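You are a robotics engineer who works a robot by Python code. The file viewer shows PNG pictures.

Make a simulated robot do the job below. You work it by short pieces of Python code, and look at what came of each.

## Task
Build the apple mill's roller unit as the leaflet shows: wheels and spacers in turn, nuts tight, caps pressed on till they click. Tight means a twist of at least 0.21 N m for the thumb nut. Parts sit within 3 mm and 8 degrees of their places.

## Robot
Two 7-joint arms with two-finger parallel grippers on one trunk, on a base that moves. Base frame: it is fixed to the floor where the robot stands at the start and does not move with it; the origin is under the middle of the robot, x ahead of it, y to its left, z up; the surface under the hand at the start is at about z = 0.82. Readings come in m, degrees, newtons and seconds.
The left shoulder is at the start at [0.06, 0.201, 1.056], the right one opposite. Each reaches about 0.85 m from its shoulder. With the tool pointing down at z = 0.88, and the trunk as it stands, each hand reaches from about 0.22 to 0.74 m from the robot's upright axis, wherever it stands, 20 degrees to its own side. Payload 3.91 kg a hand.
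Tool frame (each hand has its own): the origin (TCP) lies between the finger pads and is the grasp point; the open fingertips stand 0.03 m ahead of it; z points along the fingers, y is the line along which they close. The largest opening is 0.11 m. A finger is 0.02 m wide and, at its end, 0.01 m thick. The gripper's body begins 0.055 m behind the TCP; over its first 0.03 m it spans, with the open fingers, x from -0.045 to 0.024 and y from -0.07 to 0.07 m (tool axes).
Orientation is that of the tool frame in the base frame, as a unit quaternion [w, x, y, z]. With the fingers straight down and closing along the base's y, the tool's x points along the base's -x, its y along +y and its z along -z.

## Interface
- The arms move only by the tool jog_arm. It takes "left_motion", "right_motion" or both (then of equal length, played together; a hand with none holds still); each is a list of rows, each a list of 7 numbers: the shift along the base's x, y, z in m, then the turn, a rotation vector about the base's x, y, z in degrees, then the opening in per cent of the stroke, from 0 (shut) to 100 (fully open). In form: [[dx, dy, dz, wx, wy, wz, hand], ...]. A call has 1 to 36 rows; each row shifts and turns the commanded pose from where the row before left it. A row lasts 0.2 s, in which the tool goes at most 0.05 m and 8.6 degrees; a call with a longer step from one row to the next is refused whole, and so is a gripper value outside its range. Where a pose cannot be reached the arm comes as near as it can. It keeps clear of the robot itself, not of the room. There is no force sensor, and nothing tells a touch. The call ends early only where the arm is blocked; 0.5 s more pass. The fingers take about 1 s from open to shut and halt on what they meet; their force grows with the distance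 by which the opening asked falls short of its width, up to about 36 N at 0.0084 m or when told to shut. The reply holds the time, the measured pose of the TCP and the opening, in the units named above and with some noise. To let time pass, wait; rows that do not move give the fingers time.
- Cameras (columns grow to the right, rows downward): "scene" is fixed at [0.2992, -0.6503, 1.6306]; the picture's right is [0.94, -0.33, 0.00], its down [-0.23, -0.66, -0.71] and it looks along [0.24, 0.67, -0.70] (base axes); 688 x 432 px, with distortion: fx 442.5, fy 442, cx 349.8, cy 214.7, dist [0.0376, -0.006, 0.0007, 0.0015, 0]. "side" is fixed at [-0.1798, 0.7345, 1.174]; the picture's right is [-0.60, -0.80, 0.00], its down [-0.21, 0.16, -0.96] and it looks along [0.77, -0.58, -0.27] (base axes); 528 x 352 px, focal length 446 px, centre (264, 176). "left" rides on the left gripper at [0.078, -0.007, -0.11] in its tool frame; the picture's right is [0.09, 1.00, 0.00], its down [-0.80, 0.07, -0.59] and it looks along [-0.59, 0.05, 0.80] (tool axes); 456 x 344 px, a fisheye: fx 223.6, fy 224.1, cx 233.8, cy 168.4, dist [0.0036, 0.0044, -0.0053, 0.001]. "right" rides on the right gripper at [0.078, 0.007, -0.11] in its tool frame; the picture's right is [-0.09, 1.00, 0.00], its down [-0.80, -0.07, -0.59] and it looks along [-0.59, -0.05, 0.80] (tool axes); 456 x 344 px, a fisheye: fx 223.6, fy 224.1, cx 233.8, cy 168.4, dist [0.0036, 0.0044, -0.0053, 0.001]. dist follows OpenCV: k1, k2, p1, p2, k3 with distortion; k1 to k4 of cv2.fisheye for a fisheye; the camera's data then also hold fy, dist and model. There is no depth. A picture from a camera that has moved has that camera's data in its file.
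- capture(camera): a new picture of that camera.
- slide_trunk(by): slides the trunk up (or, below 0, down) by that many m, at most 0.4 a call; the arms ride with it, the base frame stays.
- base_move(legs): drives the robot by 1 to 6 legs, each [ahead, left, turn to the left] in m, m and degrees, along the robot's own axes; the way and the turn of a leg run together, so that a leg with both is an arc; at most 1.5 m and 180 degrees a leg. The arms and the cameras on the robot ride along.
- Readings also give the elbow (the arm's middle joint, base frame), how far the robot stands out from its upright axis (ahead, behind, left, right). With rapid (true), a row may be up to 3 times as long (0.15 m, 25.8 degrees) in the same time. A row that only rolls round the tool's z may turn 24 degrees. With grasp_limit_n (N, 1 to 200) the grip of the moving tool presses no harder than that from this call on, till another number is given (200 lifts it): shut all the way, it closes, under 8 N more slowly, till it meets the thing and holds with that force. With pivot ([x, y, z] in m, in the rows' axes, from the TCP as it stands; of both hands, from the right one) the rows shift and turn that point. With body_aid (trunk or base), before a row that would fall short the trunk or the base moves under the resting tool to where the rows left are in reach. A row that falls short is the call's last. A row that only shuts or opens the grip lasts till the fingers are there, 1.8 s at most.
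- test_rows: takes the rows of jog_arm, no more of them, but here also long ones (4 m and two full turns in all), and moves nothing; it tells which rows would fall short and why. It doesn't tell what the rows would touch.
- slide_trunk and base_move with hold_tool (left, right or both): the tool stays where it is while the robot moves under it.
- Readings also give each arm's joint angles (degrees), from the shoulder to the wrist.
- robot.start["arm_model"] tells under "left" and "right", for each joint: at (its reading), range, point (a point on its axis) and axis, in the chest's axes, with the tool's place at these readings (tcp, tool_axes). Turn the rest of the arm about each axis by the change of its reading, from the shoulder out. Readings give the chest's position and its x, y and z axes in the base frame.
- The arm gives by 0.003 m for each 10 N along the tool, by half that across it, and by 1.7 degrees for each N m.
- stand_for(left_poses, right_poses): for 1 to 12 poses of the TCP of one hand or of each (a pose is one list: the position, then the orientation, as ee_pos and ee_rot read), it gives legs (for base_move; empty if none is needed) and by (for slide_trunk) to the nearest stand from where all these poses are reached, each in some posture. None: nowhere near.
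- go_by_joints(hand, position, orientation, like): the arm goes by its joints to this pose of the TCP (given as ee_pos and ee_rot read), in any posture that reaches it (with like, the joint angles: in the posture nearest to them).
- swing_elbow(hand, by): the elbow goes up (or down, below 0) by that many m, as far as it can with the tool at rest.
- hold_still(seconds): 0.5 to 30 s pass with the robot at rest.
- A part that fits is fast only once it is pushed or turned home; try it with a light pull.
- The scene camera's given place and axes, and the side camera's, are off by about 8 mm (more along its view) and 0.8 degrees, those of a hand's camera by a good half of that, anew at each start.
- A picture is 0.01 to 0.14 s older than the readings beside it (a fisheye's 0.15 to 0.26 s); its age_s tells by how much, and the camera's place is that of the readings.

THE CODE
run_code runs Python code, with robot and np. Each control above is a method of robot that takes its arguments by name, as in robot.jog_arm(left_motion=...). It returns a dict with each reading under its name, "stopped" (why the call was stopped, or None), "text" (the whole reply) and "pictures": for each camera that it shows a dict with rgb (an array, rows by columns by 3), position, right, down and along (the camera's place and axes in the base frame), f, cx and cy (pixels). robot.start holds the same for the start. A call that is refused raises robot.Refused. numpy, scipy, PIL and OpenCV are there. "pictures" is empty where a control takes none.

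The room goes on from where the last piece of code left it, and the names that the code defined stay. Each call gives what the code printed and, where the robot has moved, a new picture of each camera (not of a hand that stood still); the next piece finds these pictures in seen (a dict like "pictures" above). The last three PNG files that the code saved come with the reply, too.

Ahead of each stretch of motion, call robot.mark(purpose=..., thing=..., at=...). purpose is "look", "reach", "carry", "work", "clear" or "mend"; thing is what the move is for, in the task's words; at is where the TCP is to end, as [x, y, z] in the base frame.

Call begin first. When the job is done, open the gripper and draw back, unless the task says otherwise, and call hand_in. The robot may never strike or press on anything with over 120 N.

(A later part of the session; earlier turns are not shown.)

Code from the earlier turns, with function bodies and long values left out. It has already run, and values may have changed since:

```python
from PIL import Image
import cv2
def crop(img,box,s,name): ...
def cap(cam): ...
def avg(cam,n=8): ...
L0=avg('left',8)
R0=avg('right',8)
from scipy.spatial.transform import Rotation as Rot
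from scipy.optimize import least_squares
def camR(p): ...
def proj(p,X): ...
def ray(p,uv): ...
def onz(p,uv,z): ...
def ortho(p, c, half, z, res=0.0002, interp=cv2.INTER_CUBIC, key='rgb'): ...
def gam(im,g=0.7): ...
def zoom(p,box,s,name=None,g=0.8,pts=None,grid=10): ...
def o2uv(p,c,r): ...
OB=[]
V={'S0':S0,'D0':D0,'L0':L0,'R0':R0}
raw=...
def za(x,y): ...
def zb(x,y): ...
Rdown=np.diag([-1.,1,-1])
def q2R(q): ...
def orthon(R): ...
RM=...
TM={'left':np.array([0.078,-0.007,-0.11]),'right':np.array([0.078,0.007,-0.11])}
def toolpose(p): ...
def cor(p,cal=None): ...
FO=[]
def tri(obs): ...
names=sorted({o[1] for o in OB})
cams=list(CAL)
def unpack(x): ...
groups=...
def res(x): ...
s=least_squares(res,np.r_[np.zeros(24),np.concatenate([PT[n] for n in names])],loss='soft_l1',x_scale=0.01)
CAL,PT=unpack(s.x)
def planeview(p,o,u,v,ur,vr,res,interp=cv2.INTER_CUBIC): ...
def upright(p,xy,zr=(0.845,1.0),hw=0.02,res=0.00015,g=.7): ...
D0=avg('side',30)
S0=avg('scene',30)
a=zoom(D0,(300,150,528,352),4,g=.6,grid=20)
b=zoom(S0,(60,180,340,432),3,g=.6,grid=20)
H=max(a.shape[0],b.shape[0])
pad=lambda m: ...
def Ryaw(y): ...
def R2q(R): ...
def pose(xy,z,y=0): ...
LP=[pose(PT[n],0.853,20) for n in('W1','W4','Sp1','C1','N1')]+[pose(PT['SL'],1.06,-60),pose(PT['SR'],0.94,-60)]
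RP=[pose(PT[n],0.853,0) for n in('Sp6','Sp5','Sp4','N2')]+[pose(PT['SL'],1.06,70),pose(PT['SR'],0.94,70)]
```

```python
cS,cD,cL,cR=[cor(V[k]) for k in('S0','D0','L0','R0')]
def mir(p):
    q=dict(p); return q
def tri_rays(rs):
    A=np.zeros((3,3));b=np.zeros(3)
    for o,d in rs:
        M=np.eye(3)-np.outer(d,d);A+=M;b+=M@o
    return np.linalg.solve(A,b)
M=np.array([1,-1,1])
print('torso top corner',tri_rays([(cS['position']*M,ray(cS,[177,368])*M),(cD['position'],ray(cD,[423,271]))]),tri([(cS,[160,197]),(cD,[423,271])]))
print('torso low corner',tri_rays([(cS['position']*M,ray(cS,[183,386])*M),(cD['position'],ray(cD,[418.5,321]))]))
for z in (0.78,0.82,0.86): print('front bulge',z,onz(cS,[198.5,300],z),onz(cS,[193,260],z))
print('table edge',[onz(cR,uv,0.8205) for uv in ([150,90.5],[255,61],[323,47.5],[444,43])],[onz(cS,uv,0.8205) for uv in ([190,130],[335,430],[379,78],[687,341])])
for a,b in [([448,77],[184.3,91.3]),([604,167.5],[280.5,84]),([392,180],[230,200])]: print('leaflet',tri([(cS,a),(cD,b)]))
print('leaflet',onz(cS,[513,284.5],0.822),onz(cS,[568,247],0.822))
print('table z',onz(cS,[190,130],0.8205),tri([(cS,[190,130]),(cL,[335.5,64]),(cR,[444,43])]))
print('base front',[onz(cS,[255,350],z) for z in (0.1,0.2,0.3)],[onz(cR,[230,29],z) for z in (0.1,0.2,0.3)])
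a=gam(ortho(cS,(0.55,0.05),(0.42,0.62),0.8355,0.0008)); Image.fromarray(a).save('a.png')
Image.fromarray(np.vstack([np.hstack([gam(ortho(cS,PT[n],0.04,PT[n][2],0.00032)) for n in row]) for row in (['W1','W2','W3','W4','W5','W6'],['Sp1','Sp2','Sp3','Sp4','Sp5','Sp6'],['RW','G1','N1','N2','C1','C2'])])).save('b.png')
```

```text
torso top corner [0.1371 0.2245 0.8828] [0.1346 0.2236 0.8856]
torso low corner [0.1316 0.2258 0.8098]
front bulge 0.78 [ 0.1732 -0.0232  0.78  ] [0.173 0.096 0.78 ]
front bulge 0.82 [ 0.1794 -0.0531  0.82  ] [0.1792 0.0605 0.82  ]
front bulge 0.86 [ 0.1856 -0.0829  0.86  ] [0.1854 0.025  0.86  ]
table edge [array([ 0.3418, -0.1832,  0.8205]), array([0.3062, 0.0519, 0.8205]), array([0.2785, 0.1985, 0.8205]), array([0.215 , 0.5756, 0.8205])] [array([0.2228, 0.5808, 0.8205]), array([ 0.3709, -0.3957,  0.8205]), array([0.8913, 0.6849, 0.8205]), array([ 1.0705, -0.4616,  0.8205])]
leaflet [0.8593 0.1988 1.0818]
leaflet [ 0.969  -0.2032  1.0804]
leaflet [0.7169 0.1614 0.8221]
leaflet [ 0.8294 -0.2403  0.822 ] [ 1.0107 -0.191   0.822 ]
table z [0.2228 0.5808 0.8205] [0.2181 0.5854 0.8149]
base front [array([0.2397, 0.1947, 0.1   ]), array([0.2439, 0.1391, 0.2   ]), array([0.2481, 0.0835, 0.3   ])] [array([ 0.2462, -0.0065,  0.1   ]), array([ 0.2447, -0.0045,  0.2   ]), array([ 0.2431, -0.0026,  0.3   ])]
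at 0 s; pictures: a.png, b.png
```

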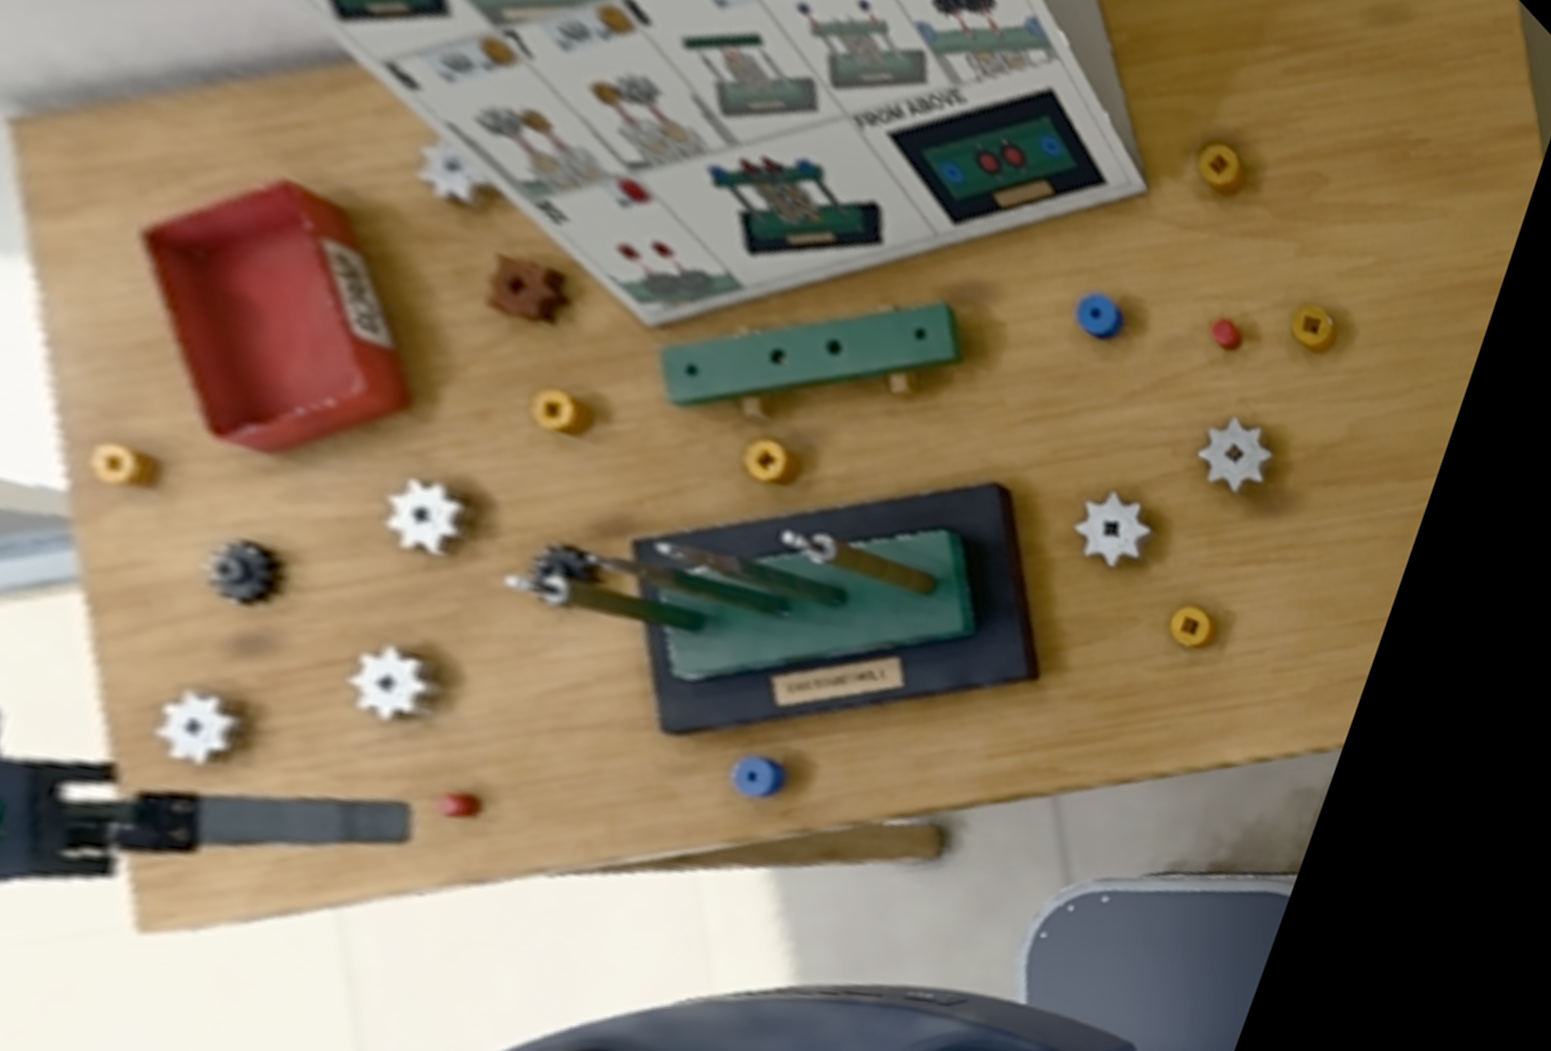

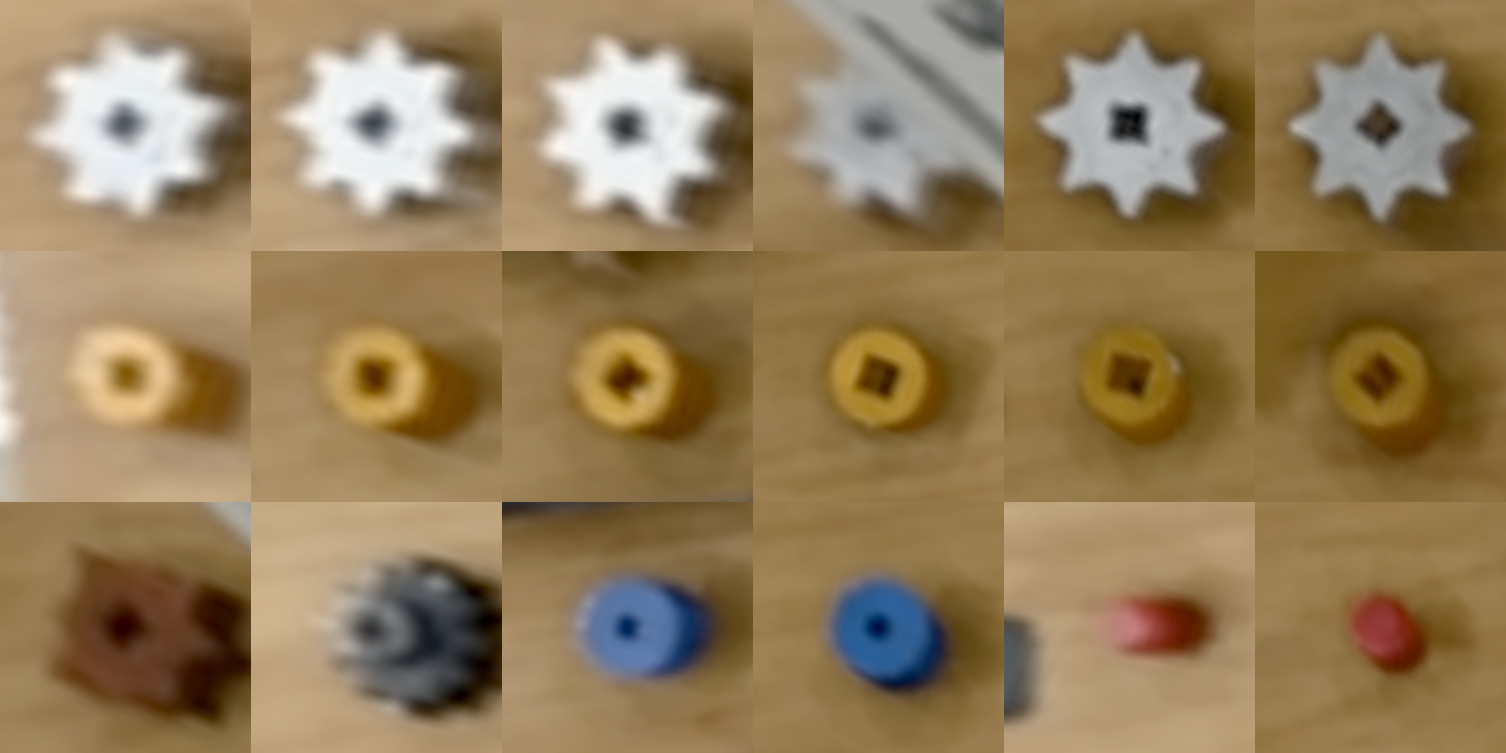

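```python
LOG=[]
def shot(cam,name=None,n=6):
    p=avg(cam,n); p['cam']=cam
    if name: V[name]=p; p['name']=name
    return p
def rep(r,hands=('left','right')):
    global LAST
    LAST=r; LOG.append({k:v for k,v in r.items() if k!='pictures'})
    print('t',r.get('clock'),'stopped',r['stopped'])
    for h in hands:
        print(' ',h,r[h+'_ee_pos'],r[h+'_ee_rot'],'w',r[h+'_width'],'j',r[h+'_joint angles'])
robot.mark(purpose='reach',thing='wheels and spacers on the table',at=[0.348,0.367,1.173])
r=robot.base_move(legs=[[0.095,0,0]]); rep(r); print(r['text'])
L1=shot('left','L1');R1=shot('right','R1')
for p in (L1,R1):
    t,R=toolpose(p); print(t,Rot.from_matrix(R@Rdown.T).as_rotvec(degrees=True))
```

```text
t 2.6 stopped stopped in leg 1: the robot was blocked; the commanded pose is now the measured one
  left [0.3338, 0.3674, 1.1716] [0.0, 0.001, 1.0, -0.001] w 0.1099 j [27.1, -19.5, 9.2, 101.8, -15.9, 91.0, -19.4]
  right [0.3907, 0.011, 1.1772] [-0.001, 0.0, 1.0, -0.001] w 0.1101 j [-58.4, 17.3, -9.0, 89.3, -10.2, 89.1, 51.0]
clock: 2.6
left_ee_pos: [0.3338, 0.3674, 1.1716]
left_ee_rot: [0.0, 0.001, 1.0, -0.001]
left_width: 0.1099
left_joint angles: [27.1, -19.5, 9.2, 101.8, -15.9, 91.0, -19.4]
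left_elbow: [0.0413, 0.2635, 1.3726]
right_ee_pos: [0.3907, 0.011, 1.1772]
right_ee_rot: [-0.001, 0.0, 1.0, -0.001]
right_width: 0.1101
right_joint angles: [-58.4, 17.3, -9.0, 89.3, -10.2, 89.1, 51.0]
right_elbow: [0.1909, -0.2304, 1.3889]
trunk travel left (down, up): [-0.5, 0.09]
robot x, y, heading: [0.0791, -0.0009, 0.2]
stands out: [0.362, 0.287, 0.437, 0.301]
chest position: [0.0812, 0.0006, 1.0561]
chest axes: [[1.0, 0.0001, -0.0007], [-0.0001, 1.0, -0.0007], [0.0007, 0.0007, 1.0]]
stopped in leg 1: the robot was blocked; the commanded pose is now the measured one
[0.3348 0.3671 1.1724] [-0.1021  0.0128 -0.0989]
[0.3892 0.0111 1.1775] [-0.0997 -0.0266  0.0758]
at 3 s; pictures: scene, right, left, side
```

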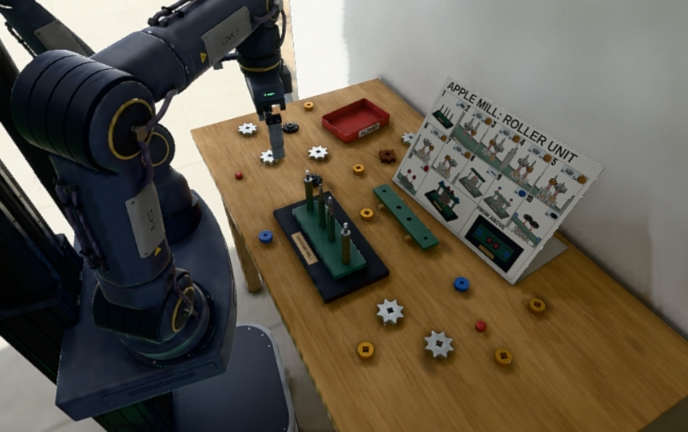

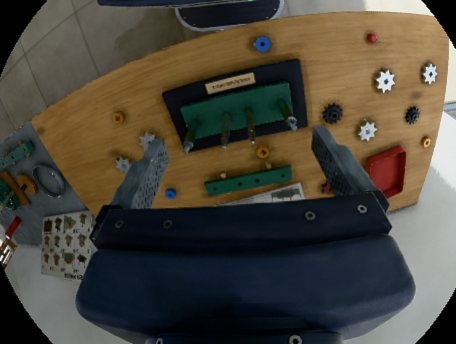

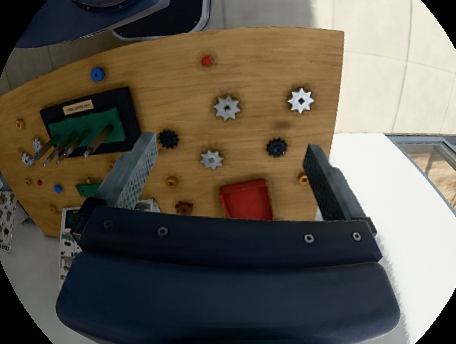

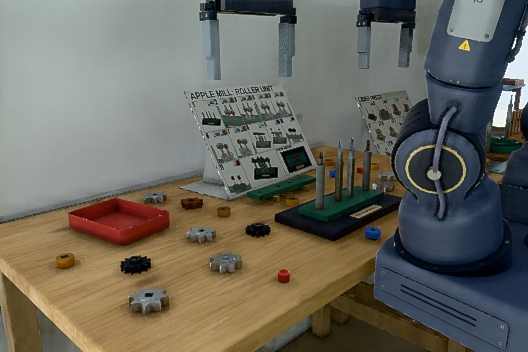

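```python
S1=shot('scene','S1',12);D1=shot('side','D1',12)
d=np.abs(S1['f32']-S0['f32']).max(2); e=np.abs(D1['f32']-D0['f32']).max(2)
Image.fromarray(np.clip(d*5,0,255).astype(np.uint8)).resize((1376,864)).save('a.png')
zoom(D1,(330,200,528,352),6,'b.png',g=.6,grid=20)
zoom(S1,(130,170,340,432),4,'c.png',g=.6,grid=20)
```

```text
at 3 s; pictures: a.png, b.png, c.png
```

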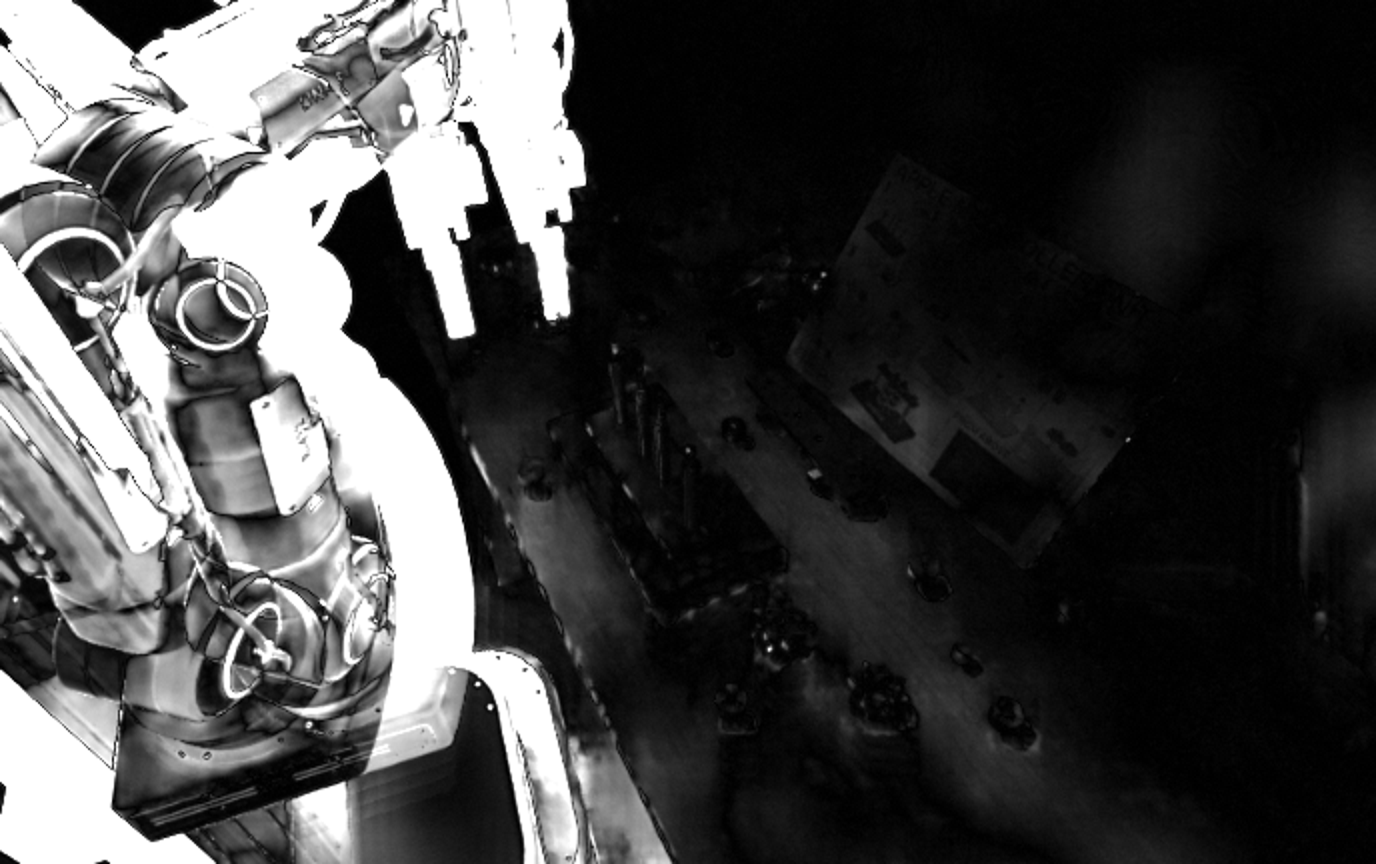

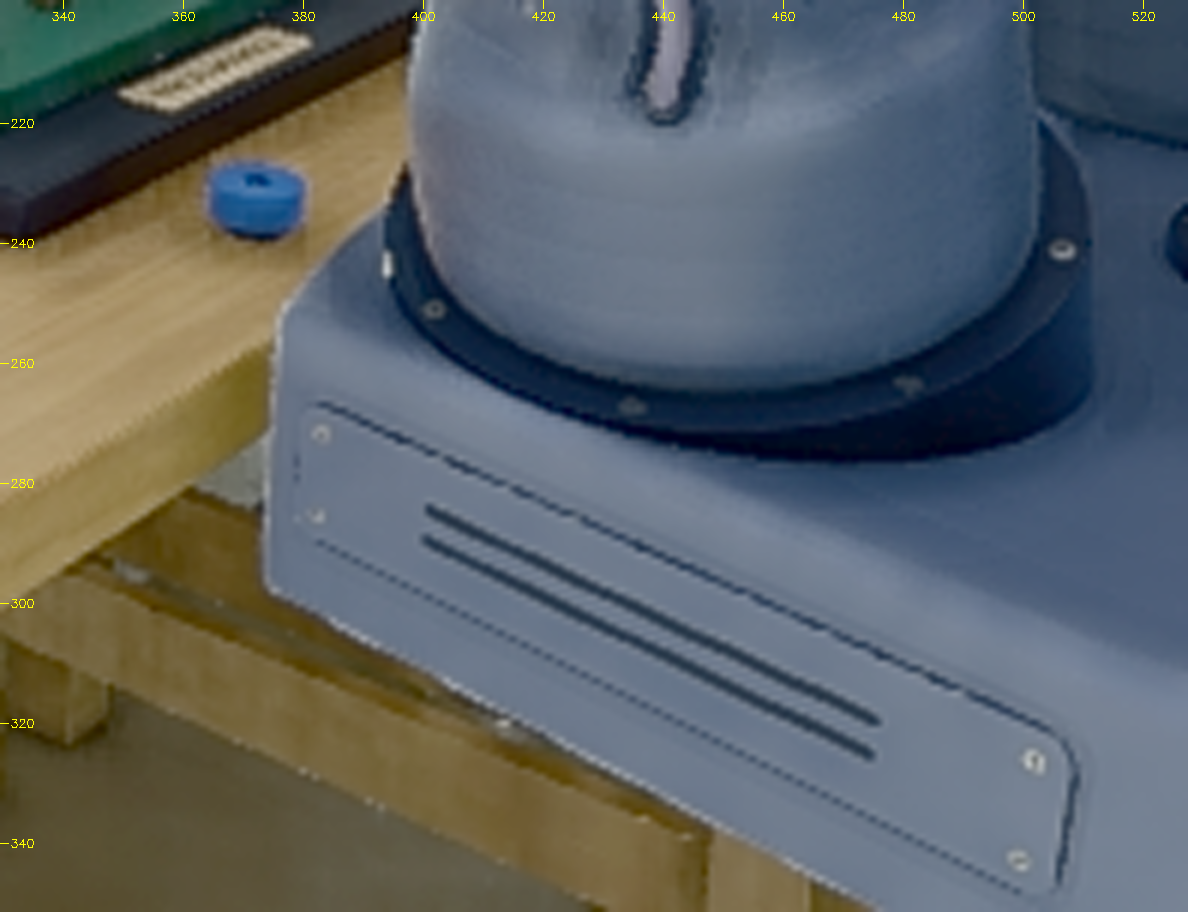

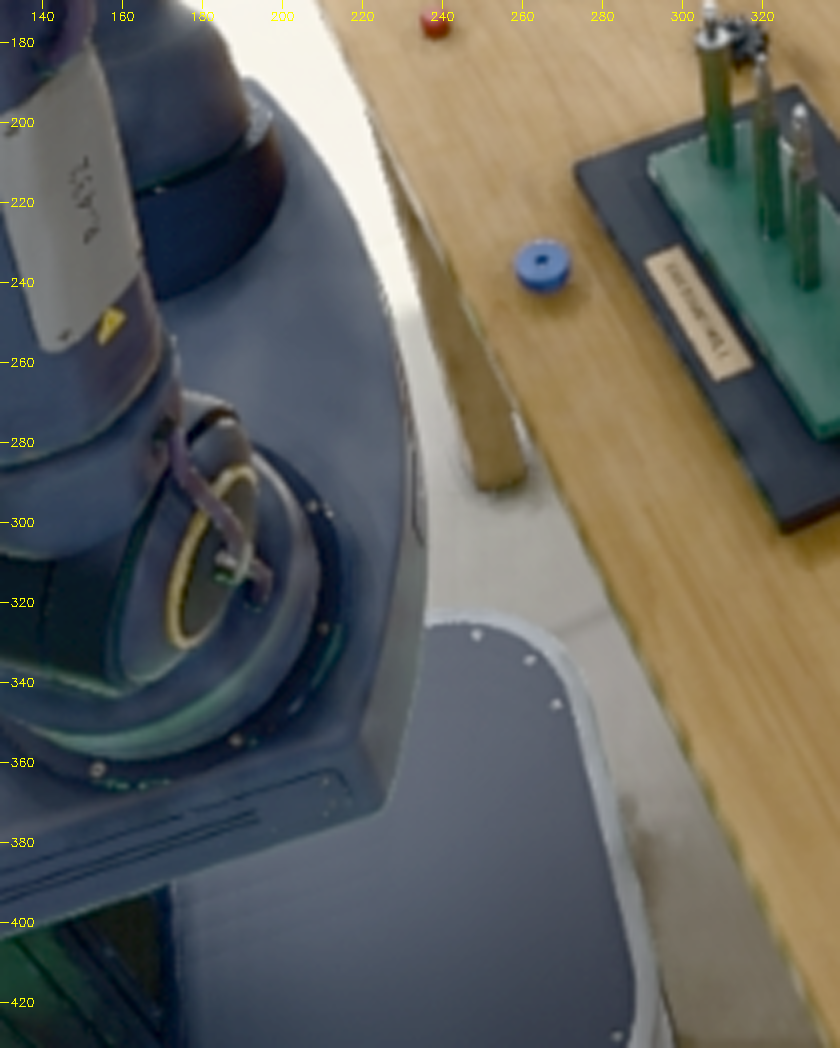

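```python
from scipy.ndimage import map_coordinates, gaussian_filter, gaussian_filter1d
from scipy.optimize import minimize
from scipy.spatial.transform import Slerp
CMD={}
for h,p in (('left',L1),('right',R1)):
    t,R=toolpose(p); CMD[h]=[(t+np.array(LAST[h+'_ee_pos']))/2,R,100.]
def RY(y,tilt=0): # yaw about base z; tilt leans the fingers away from the camera side
    return Rot.from_euler('z',y,degrees=True).as_matrix()@Rot.from_euler('y',-tilt,degrees=True).as_matrix()@Rdown
def W(mm): return float(np.clip(mm/1.1,0,100))
def mkrows(h,wps,v=0.04,w=7.5,n=None,smooth=0.025,gs=(0,1)):
    # wps: list of (pos,R or None,grip or None); corners are rounded, ends eased
    p0,R0_,g0=CMD[h]; ps=[p0];Rs=[R0_];gr=[g0]
    for p,R,g in wps:
        ps.append(np.array(p,float));Rs.append(Rs[-1] if R is None else R);gr.append(gr[-1] if g is None else g)
    ps=np.array(ps);rot=Rot.from_matrix(np.array(Rs))
    cost=[max(np.linalg.norm(ps[i+1]-ps[i])/v,np.degrees((rot[i+1]*rot[i].inv()).magnitude())/w,1e-3) for i in range(len(wps))]
    T=np.r_[0,np.cumsum(cost)]; N=600; tt=np.linspace(0,T[-1],N)
    Pd=np.stack([np.interp(tt,T,ps[:,k]) for k in range(3)],1)
    if len(wps)>1 and smooth>0:
        sg=min(smooth/v/2/T[-1]*N,N/8); m=min(int(4*sg)+1,N-1)
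        ext=np.vstack([2*Pd[0]-Pd[m:0:-1],Pd,2*Pd[-1]-Pd[-2:-m-2:-1]]); Pd=gaussian_filter1d(ext,sg,axis=0)[m:m+N]
    n=n or max(2,int(np.ceil(T[-1]+1.5)))
    sp=np.ones(n)
    if n>=4: sp[0]=.55; sp[-1]=.3; sp[-2]=.7
    ts=np.cumsum(sp)/sp.sum()*T[-1]; ts[-1]=T[-1]
    sl=Slerp(T,rot); rows=[];pp=p0;Rp=rot[0]
    for i,t in enumerate(ts):
        p=np.array([np.interp(t,tt,Pd[:,k]) for k in range(3)]) if i<n-1 else ps[-1]; R=sl(min(t,T[-1]))
        rows.append([float(a) for a in np.r_[p-pp,(R*Rp.inv()).as_rotvec(degrees=True),np.interp(t,T,gr)]]);pp=p;Rp=R
    return rows,[ps[-1],Rs[-1],gr[-1]]
def mv(left=None,right=None,test=False,quiet=False,extra=None,**kw):
    hs={h:w for h,w in (('left',left),('right',right)) if w}
    n=max(len(mkrows(h,w,**kw)[0]) for h,w in hs.items()); kw['n']=n
    out={h:mkrows(h,w,**kw) for h,w in hs.items()}
    args={h+'_motion':o[0] for h,o in out.items()}
    if test:
        t=robot.test_rows(**args); print(n,t['text']); return t
    r=robot.jog_arm(**args,**(extra or {}))
    for h,o in out.items(): CMD[h]=o[1]
    if not quiet or r['stopped']: rep(r,tuple(hs))
    for h in hs:
        if h in r['pictures']:
            p=dict(r['pictures'][h]);p['cam']=h;t,R=toolpose(p)
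            print('  ',h,'cam-cmd mm',((t-CMD[h][0])*1000).round(2),'deg',Rot.from_matrix(R@CMD[h][1].T).as_rotvec(degrees=True).round(2),'read-cmd',((np.array(r[h+'_ee_pos'])-CMD[h][0])*1000).round(2))
    return r
def star(R1=0.030,R0=0.0205,n=8):
    a=np.arange(2*n)*np.pi/n; r=np.where(np.arange(2*n)%2==0,R1,R0); return np.stack([r*np.cos(a),r*np.sin(a)],1)
def square(a): return np.array([[1,1],[-1,1],[-1,-1],[1,-1]])*a/2
def circle(r,n=40): a=np.arange(n)*2*np.pi/n; return np.stack([r*np.cos(a),r*np.sin(a)],1)
def rz(d): c,s=np.cos(np.radians(d)),np.sin(np.radians(d)); return np.array([[c,-s],[s,c]])
def dens(poly,k,m=0.15):
    Q=[];Nn=[]
    for a,b in zip(poly,np.roll(poly,-1,0)):
        t=(b-a)/np.linalg.norm(b-a)
        for f in (np.linspace(m,1-m,k) if k>1 else [0.]): Q.append(a+f*(b-a));Nn.append([t[1],-t[0]] if k>1 else a/np.linalg.norm(a))
    return np.array(Q),np.array(Nn)
def samp(p,uv):
    if 'sp' not in p:
        from scipy.ndimage import spline_filter
        f=p.get('f32',p['rgb'].astype(np.float32)); p['sp']=[spline_filter(np.sqrt(gaussian_filter(f[...,k],0.4))*16) for k in range(3)]
    return np.stack([map_coordinates(s,[uv[...,1],uv[...,0]],order=3,prefilter=False,mode='nearest') for s in p['sp']],-1)
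def edgediff(c,X,Nn,d=0.7):
    u=proj(c,X); t=proj(c,X+1e-4*np.cross([0,0,1],Nn))-u; t/=np.linalg.norm(t,axis=-1,keepdims=True)+1e-12
    n=np.stack([t[:,1],-t[:,0]],1); n*=np.sign(((proj(c,X+1e-4*Nn)-u)*n).sum(1))[:,None]
    return samp(c,u-d*n)-samp(c,u+d*n)
def lift(Q,Nn,x,y,z,yaw):
    R=rz(yaw); return np.c_[Q@R.T+[x,y],np.full(len(Q),z)],np.c_[Nn@R.T,np.zeros(len(Q))]
def C(p):
    if 'sp' not in p: samp(p,np.array([[5.,5]]))
    return cor(p)
def wheelscore(c,x,y,z,yaw,R1=0.030,R0=0.0205):
    X,Nn=lift(*dens(star(R1,R0),5),x,y,z,yaw); e=edgediff(c,X,Nn); return np.mean(np.sqrt(np.linalg.norm(e,axis=1)+1))
def fitwheel(cs,p0,yaw0=None):
    f=lambda q:-sum(wheelscore(c,p0[0]+q[0]/1000,p0[1]+q[1]/1000,p0[2],q[2]) for c in cs)
    ys=np.arange(-22,23,3.) if yaw0 is None else yaw0+np.arange(-6,7,2.)
    g=min(([a,b,y] for a in(-2,-1,0,1,2) for b in(-2,-1,0,1,2) for y in ys),key=f)
    s=minimize(f,g,method='Nelder-Mead',options=dict(xatol=.02,fatol=1e-4,initial_simplex=np.array(g)+np.r_[np.zeros((1,3)),np.diag([.5,.5,1.5])]))
    return np.array([p0[0]+s.x[0]/1000,p0[1]+s.x[1]/1000,p0[2]]),s.x[2],-s.fun
def overlay(c,cen,z,polys,half=0.04,res=0.0002,g=.75):
    im=gam(ortho(c,cen,half,z,res),g).copy()
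    for P_ in polys:
        for a,b in zip(P_,np.roll(P_,-1,0)):
            for f in np.linspace(0,1,max(2,int(np.linalg.norm(b-a)/res/7)),endpoint=False):
                q=a+f*(b-a); i=int(round((cen[0]+half-q[0])/res)); j=int(round((cen[1]+half-q[1])/res))
                if 0<=i<im.shape[0]-1 and 0<=j<im.shape[1]-1: im[i:i+2,j:j+1]=(255,0,255); im[i:i+1,j:j+2]=(255,0,255)
    return im
ims=[]
for n,vs in dict(W1=['L1'],W2=['L1'],W3=['L1'],W4=['D0'],W5=['S0'],W6=['S0']).items():
    cs=[C(V[k]) for k in vs]; p,y,s=fitwheel(cs,PT[n]); print(n,p,y,s,p-PT[n])
    ims.append(overlay(cs[0],p,p[2],[star()@rz(y).T+p[:2]]))
Image.fromarray(np.vstack([np.hstack(ims[:3]),np.hstack(ims[3:])])).save('a.png')
```

```text
W1 [0.3887 0.5163 0.8356] 9.482037604930735 12.766118170011769 [0.0004 0.0011 0.    ]
W2 [0.4234 0.3617 0.8354] -5.4404968730951975 9.439140861789657 [0.0002 0.001  0.    ]
W3 [0.5579 0.3338 0.8354] 15.30105849013366 8.465616226461403 [-0.001   0.0007  0.    ]
W4 [0.8343 0.3097 0.8354] 20.04460736184169 6.001588284816558 [-0.0038  0.0022  0.    ]
W5 [ 0.5469 -0.2195  0.8354] -1.9603087529578218 10.452644824825443 [ 0.0001 -0.0007  0.    ]
W6 [ 0.6068 -0.3176  0.8354] -0.07264762621152734 9.457394012629655 [-0.0007  0.      0.    ]
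at 3 s; pictures: a.png
```

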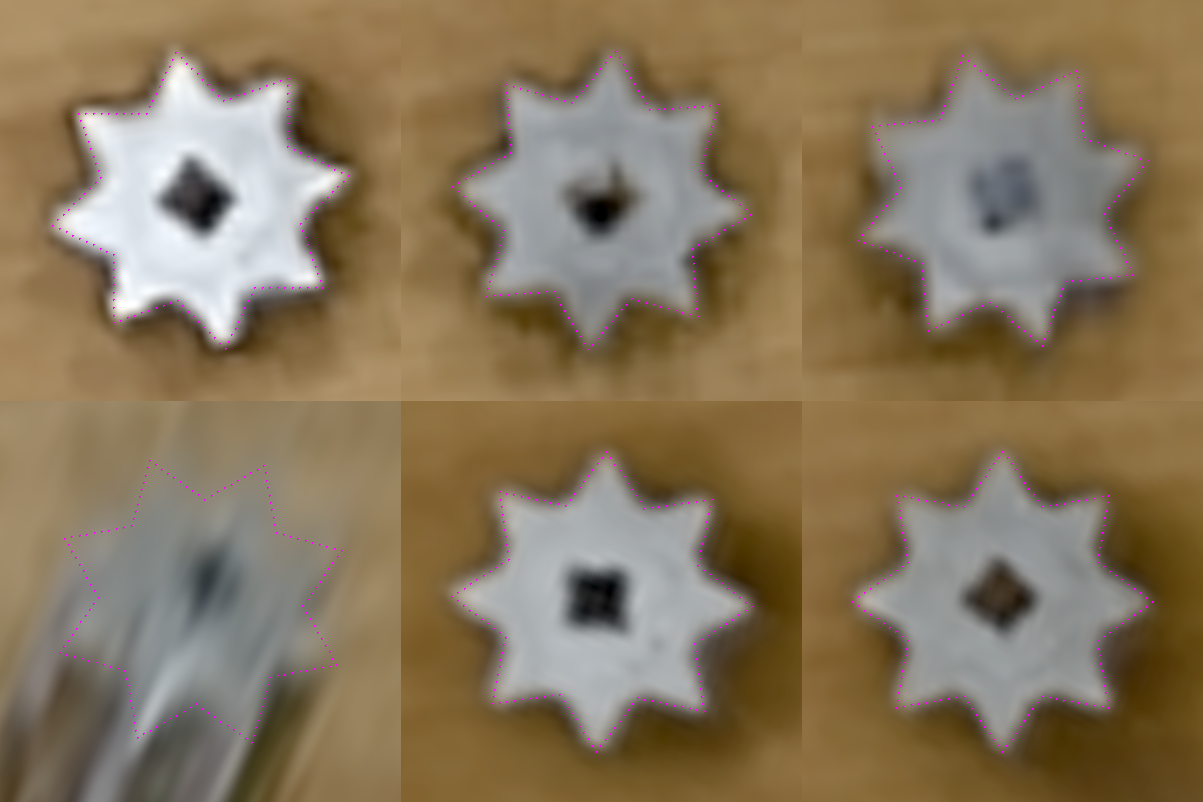

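```python
WH={'W1':(np.array([0.3887,0.5163,0.8356]),54.5),'W2':(np.array([0.4234,0.3617,0.8354]),39.6),'W3':(np.array([0.5579,0.3338,0.8354]),15.3),'W5':(np.array([0.5469,-0.2195,0.8354]),-2.0),'W6':(np.array([0.6068,-0.3176,0.8354]),45.)}
Lw=[([0.4234,0.3617,0.915],RY(-27.9),W(76))]
Rw=[([0.54,0.037,1.075],RY(20),W(60)),([0.558,0.040,0.995],RY(27),W(52))]
mv(left=Lw,right=Rw,test=True)
robot.mark(purpose='reach',thing='first spacer (right hand) and first wheel (left hand)',at=[0.558,0.040,0.995])
r=mv(left=Lw,right=Rw)
L2=shot('left','L2',10);R2=shot('right','R2',16)
zoom(R2,(120,0,400,130),5,'a.png',g=.6)
c=C(R2)
Image.fromarray(np.vstack([np.hstack([gam(ortho(c,PT[n],0.018,z,0.0001),.55) for z in (0.855,0.946,0.964,0.982)]) for n in('SL','SR')])).save('b.png')
Image.fromarray(overlay(C(L2),WH['W2'][0],0.8354,[star()@rz(39.6).T+WH['W2'][0][:2]],res=0.0001)).save('c.png')
```

```text
9 every row is in reach
t 6.1 stopped None
  left [0.4245, 0.3639, 0.9135] [-0.001, 0.242, 0.97, -0.001] w 0.0762 j [27.0, 14.2, 2.5, 118.7, -28.7, 42.2, -32.0]
  right [0.5564, 0.041, 0.996] [-0.003, -0.231, 0.973, 0.001] w 0.0518 j [-37.6, 46.1, -6.5, 79.2, -13.1, 66.6, 12.5]
at 6 s; pictures: scene, right, left, side, a.png, b.png, c.png
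```

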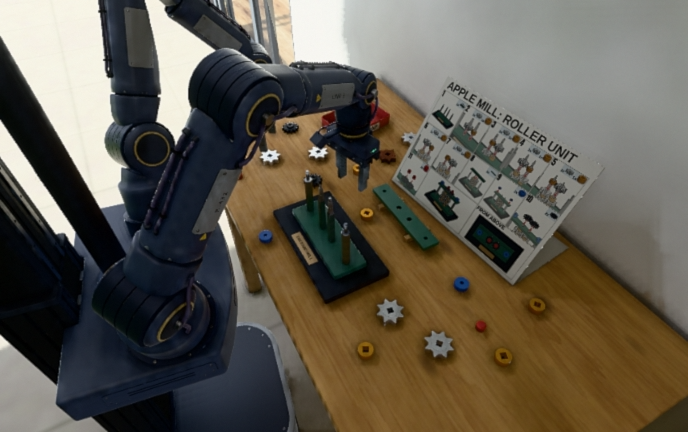

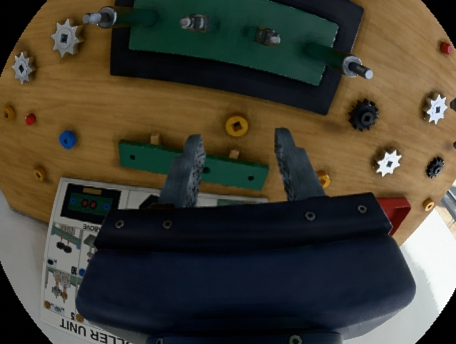

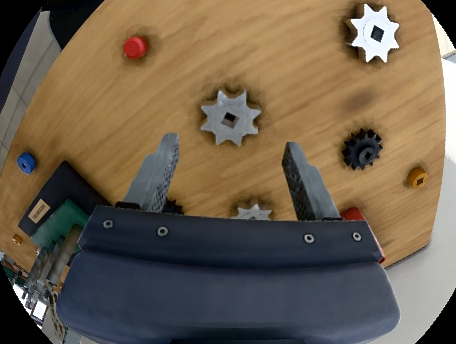

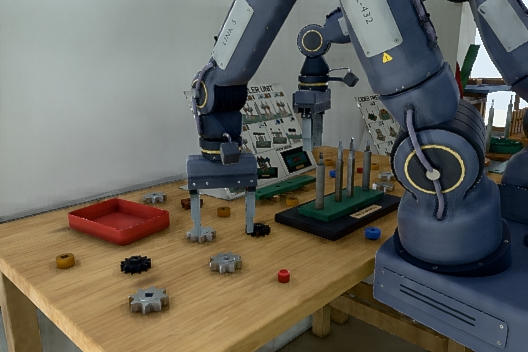

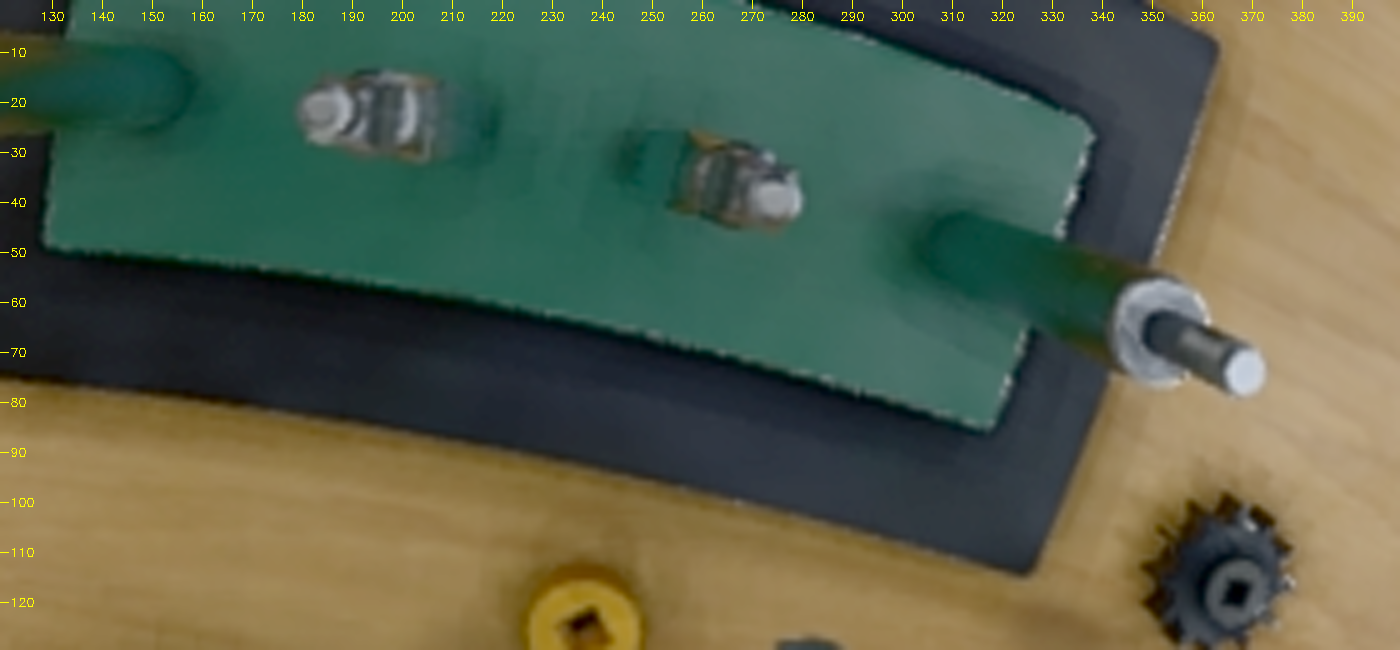

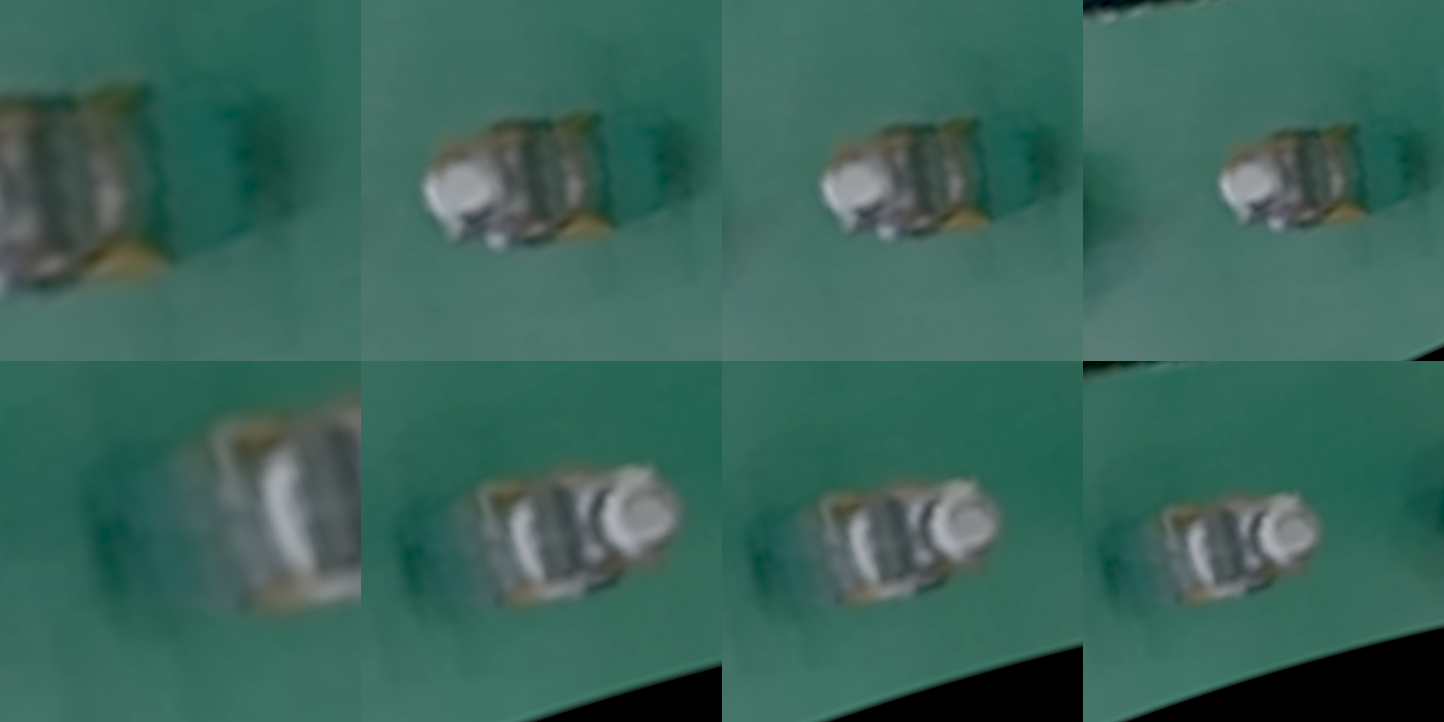

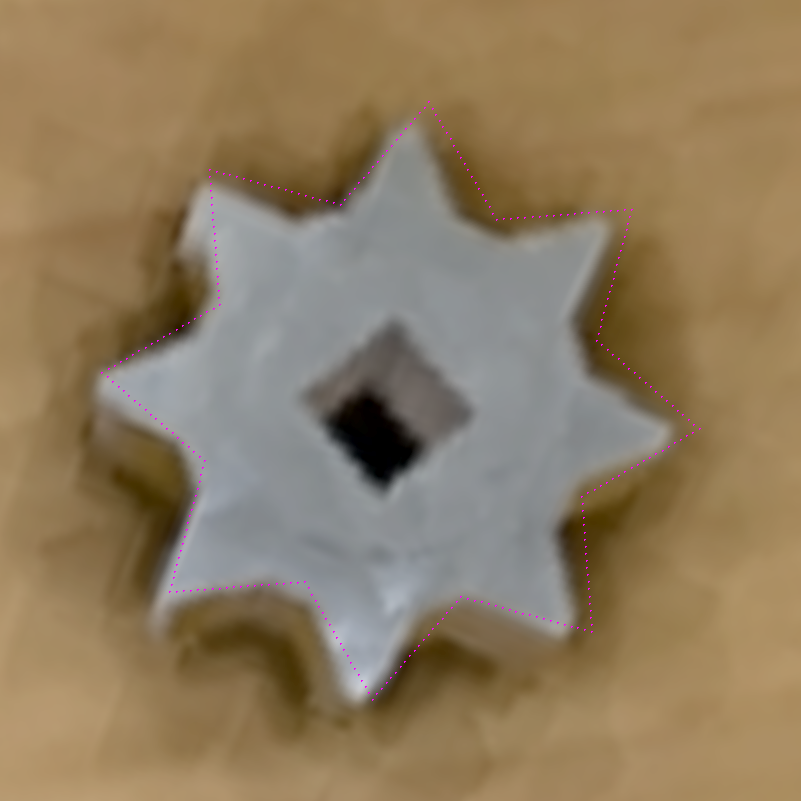

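```python
for h,p in (('left',L2),('right',R2)):
    t,R=toolpose(p); print(h,'cam-cmd',(t-CMD[h][0])*1000,Rot.from_matrix(R@CMD[h][1].T).as_rotvec(degrees=True),'read-cmd',(np.array(LAST[h+'_ee_pos'])-CMD[h][0])*1000)
def star(R1=0.0293,R0=0.0205,ha=14.5):
    o=[]
    for k in range(8):
        for r,a in((R0,-ha),(R1,0),(R0,ha)): o.append([r*np.cos(np.radians(45*k+a)),r*np.sin(np.radians(45*k+a))])
    return np.array(o)
def cat(*a): return np.vstack([x[0] for x in a]),np.vstack([x[1] for x in a])
def nm(f,g,st):
    g=np.array(g,float); return minimize(f,g,method='Nelder-Mead',options=dict(xatol=.01,fatol=1e-4,initial_simplex=g+np.r_[np.zeros((1,len(g))),np.diag(st)]))
def score(c,shape,x,y,z,yaw,mask=None):
    X,Nn=lift(*shape,x,y,z,yaw); e=np.sqrt(np.linalg.norm(edgediff(c,X,Nn),axis=1)+1)
    return e.mean() if mask is None else e[mask].mean()
c=C(L2);p=WH['W2'][0]
s=nm(lambda q:-score(c,cat(dens(star(q[3]/1e3,q[4]/1e3,q[5]),4,.2),dens(square(q[6]/1e3),8)),p[0]+q[0]/1e3,p[1]+q[1]/1e3,p[2],q[2]),[-.6,1.4,39.6,29.3,20.5,14.5,12.5],[.3,.3,1,.3,.3,1,.3]);print('wheel',s.x,s.fun)
p=WH['W1'][0]
s=nm(lambda q:-score(c,cat(dens(star(q[3]/1e3,q[4]/1e3,q[5]),4,.2),dens(square(q[6]/1e3),8)),p[0]+q[0]/1e3,p[1]+q[1]/1e3,p[2],q[2]),[-.6,1.4,54.5,29.3,20.5,14.5,12.5],[.3,.3,1,.3,.3,1,.3]);print('wheel',s.x,s.fun)
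c=C(R2)
def og(c,n,z=None,half=0.025,res=0.000125,g=.6): return gam(ortho(c,PT[n],half,PT[n][2] if z is None else z,res),g)
Image.fromarray(np.vstack([np.hstack([og(c,'Sp3'),og(c,'PL',0.951),og(c,'PL'),og(c,'PR')]),np.hstack([og(c,'SL'),og(c,'SR'),og(c,'H2'),og(c,'H4')]),np.hstack([og(c,'G2',0.8325,.032,.00016,.45),og(C(L2),'G1',0.8325,.032,.00016,.45),og(C(L2),'C1'),og(c,'N2')])])).save('a.png')
```

```text
left cam-cmd [ 0.5306  3.4063 -1.5046] [-0.1074  0.1285 -0.0599] read-cmd [ 1.1  2.2 -1.5]
right cam-cmd [-2.9026 -1.3508  1.9129] [-0.0854  0.2719 -0.2852] read-cmd [-1.6  1.   1. ]
wheel [-0.9039  1.5113 39.9501 30.2382 20.797  16.3059 12.0488] -9.24933239005057
wheel [-1.0678  0.7647 54.5315 30.5256 20.6666 16.5476 12.0697] -13.848636134106805
at 6 s; pictures: a.png
```

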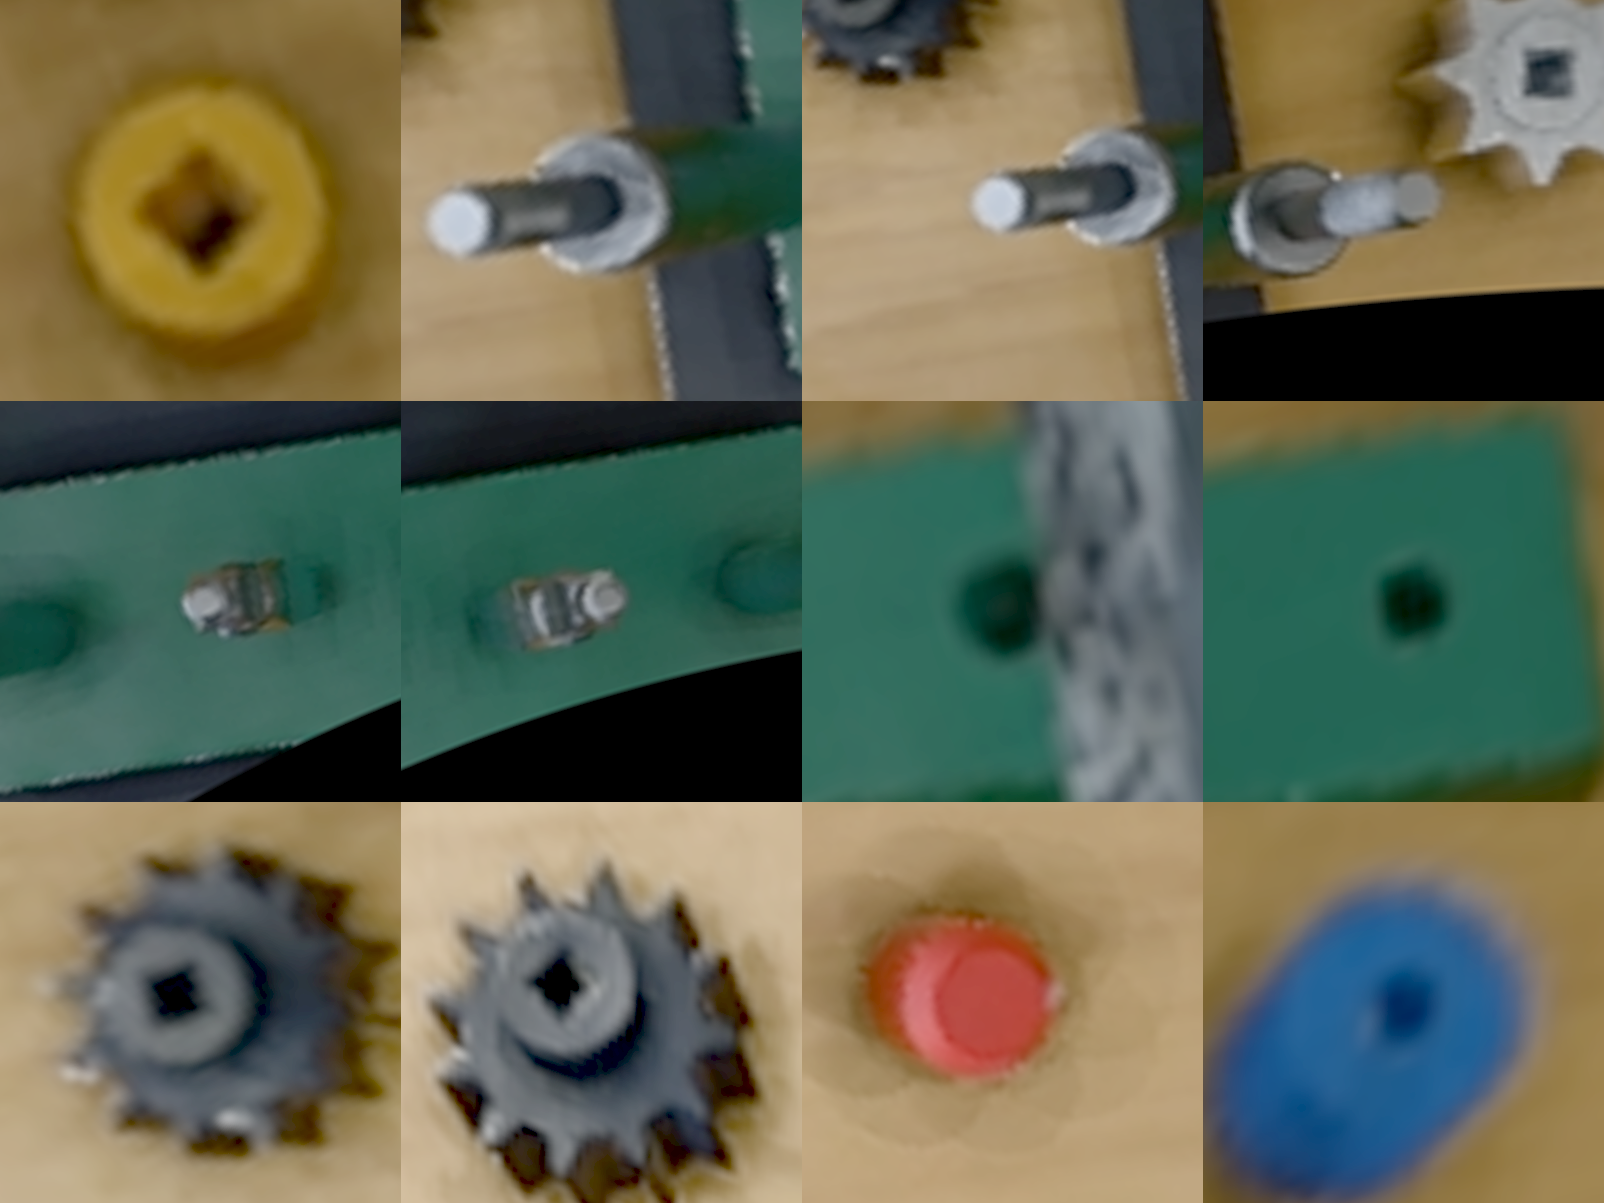

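```python
UC=np.array([0.483,0.0054]);UY=9.0
def uview(c,z,ur=(-0.1,0.1),vr=(-0.17,0.17),res=0.00025,cen=UC,yaw=UY,g=.55):
    eu=np.r_[rz(yaw)@[1,0],0];ev=np.r_[rz(yaw)@[0,1],0]
    im=gam(planeview(c,np.r_[cen[:2],z],-ev,eu,(-vr[1],-vr[0]),ur,res),g).copy()
    for v in np.arange(np.ceil(vr[0]*50)/50,vr[1],0.02):
        x=int((vr[1]-v)/res); cv2.line(im,(x,0),(x,8),(255,255,0),1); cv2.putText(im,'%.0f'%(v*1000),(x-10,20),0,.4,(255,255,0),1)
    for u in np.arange(np.ceil(ur[0]*50)/50,ur[1],0.02):
        y=int((ur[1]-u)/res); cv2.line(im,(0,y),(8,y),(255,255,0),1); cv2.putText(im,'%.0f'%(u*1000),(10,y+4),0,.4,(255,255,0),1)
    return im
Image.fromarray(np.vstack([uview(C(R1),0.840),uview(C(R1),0.855,(-.06,.06))])).save('a.png')
Image.fromarray(np.vstack([uview(C(R2),0.855,(-.06,.06)),uview(C(R1),0.8456,(-.04,.04),cen=(PT['H1']+PT['H4'])/2),uview(C(S0),0.8456,(-.04,.04),cen=(PT['H1']+PT['H4'])/2)])).save('b.png')
```

```text
at 6 s; pictures: a.png, b.png
```

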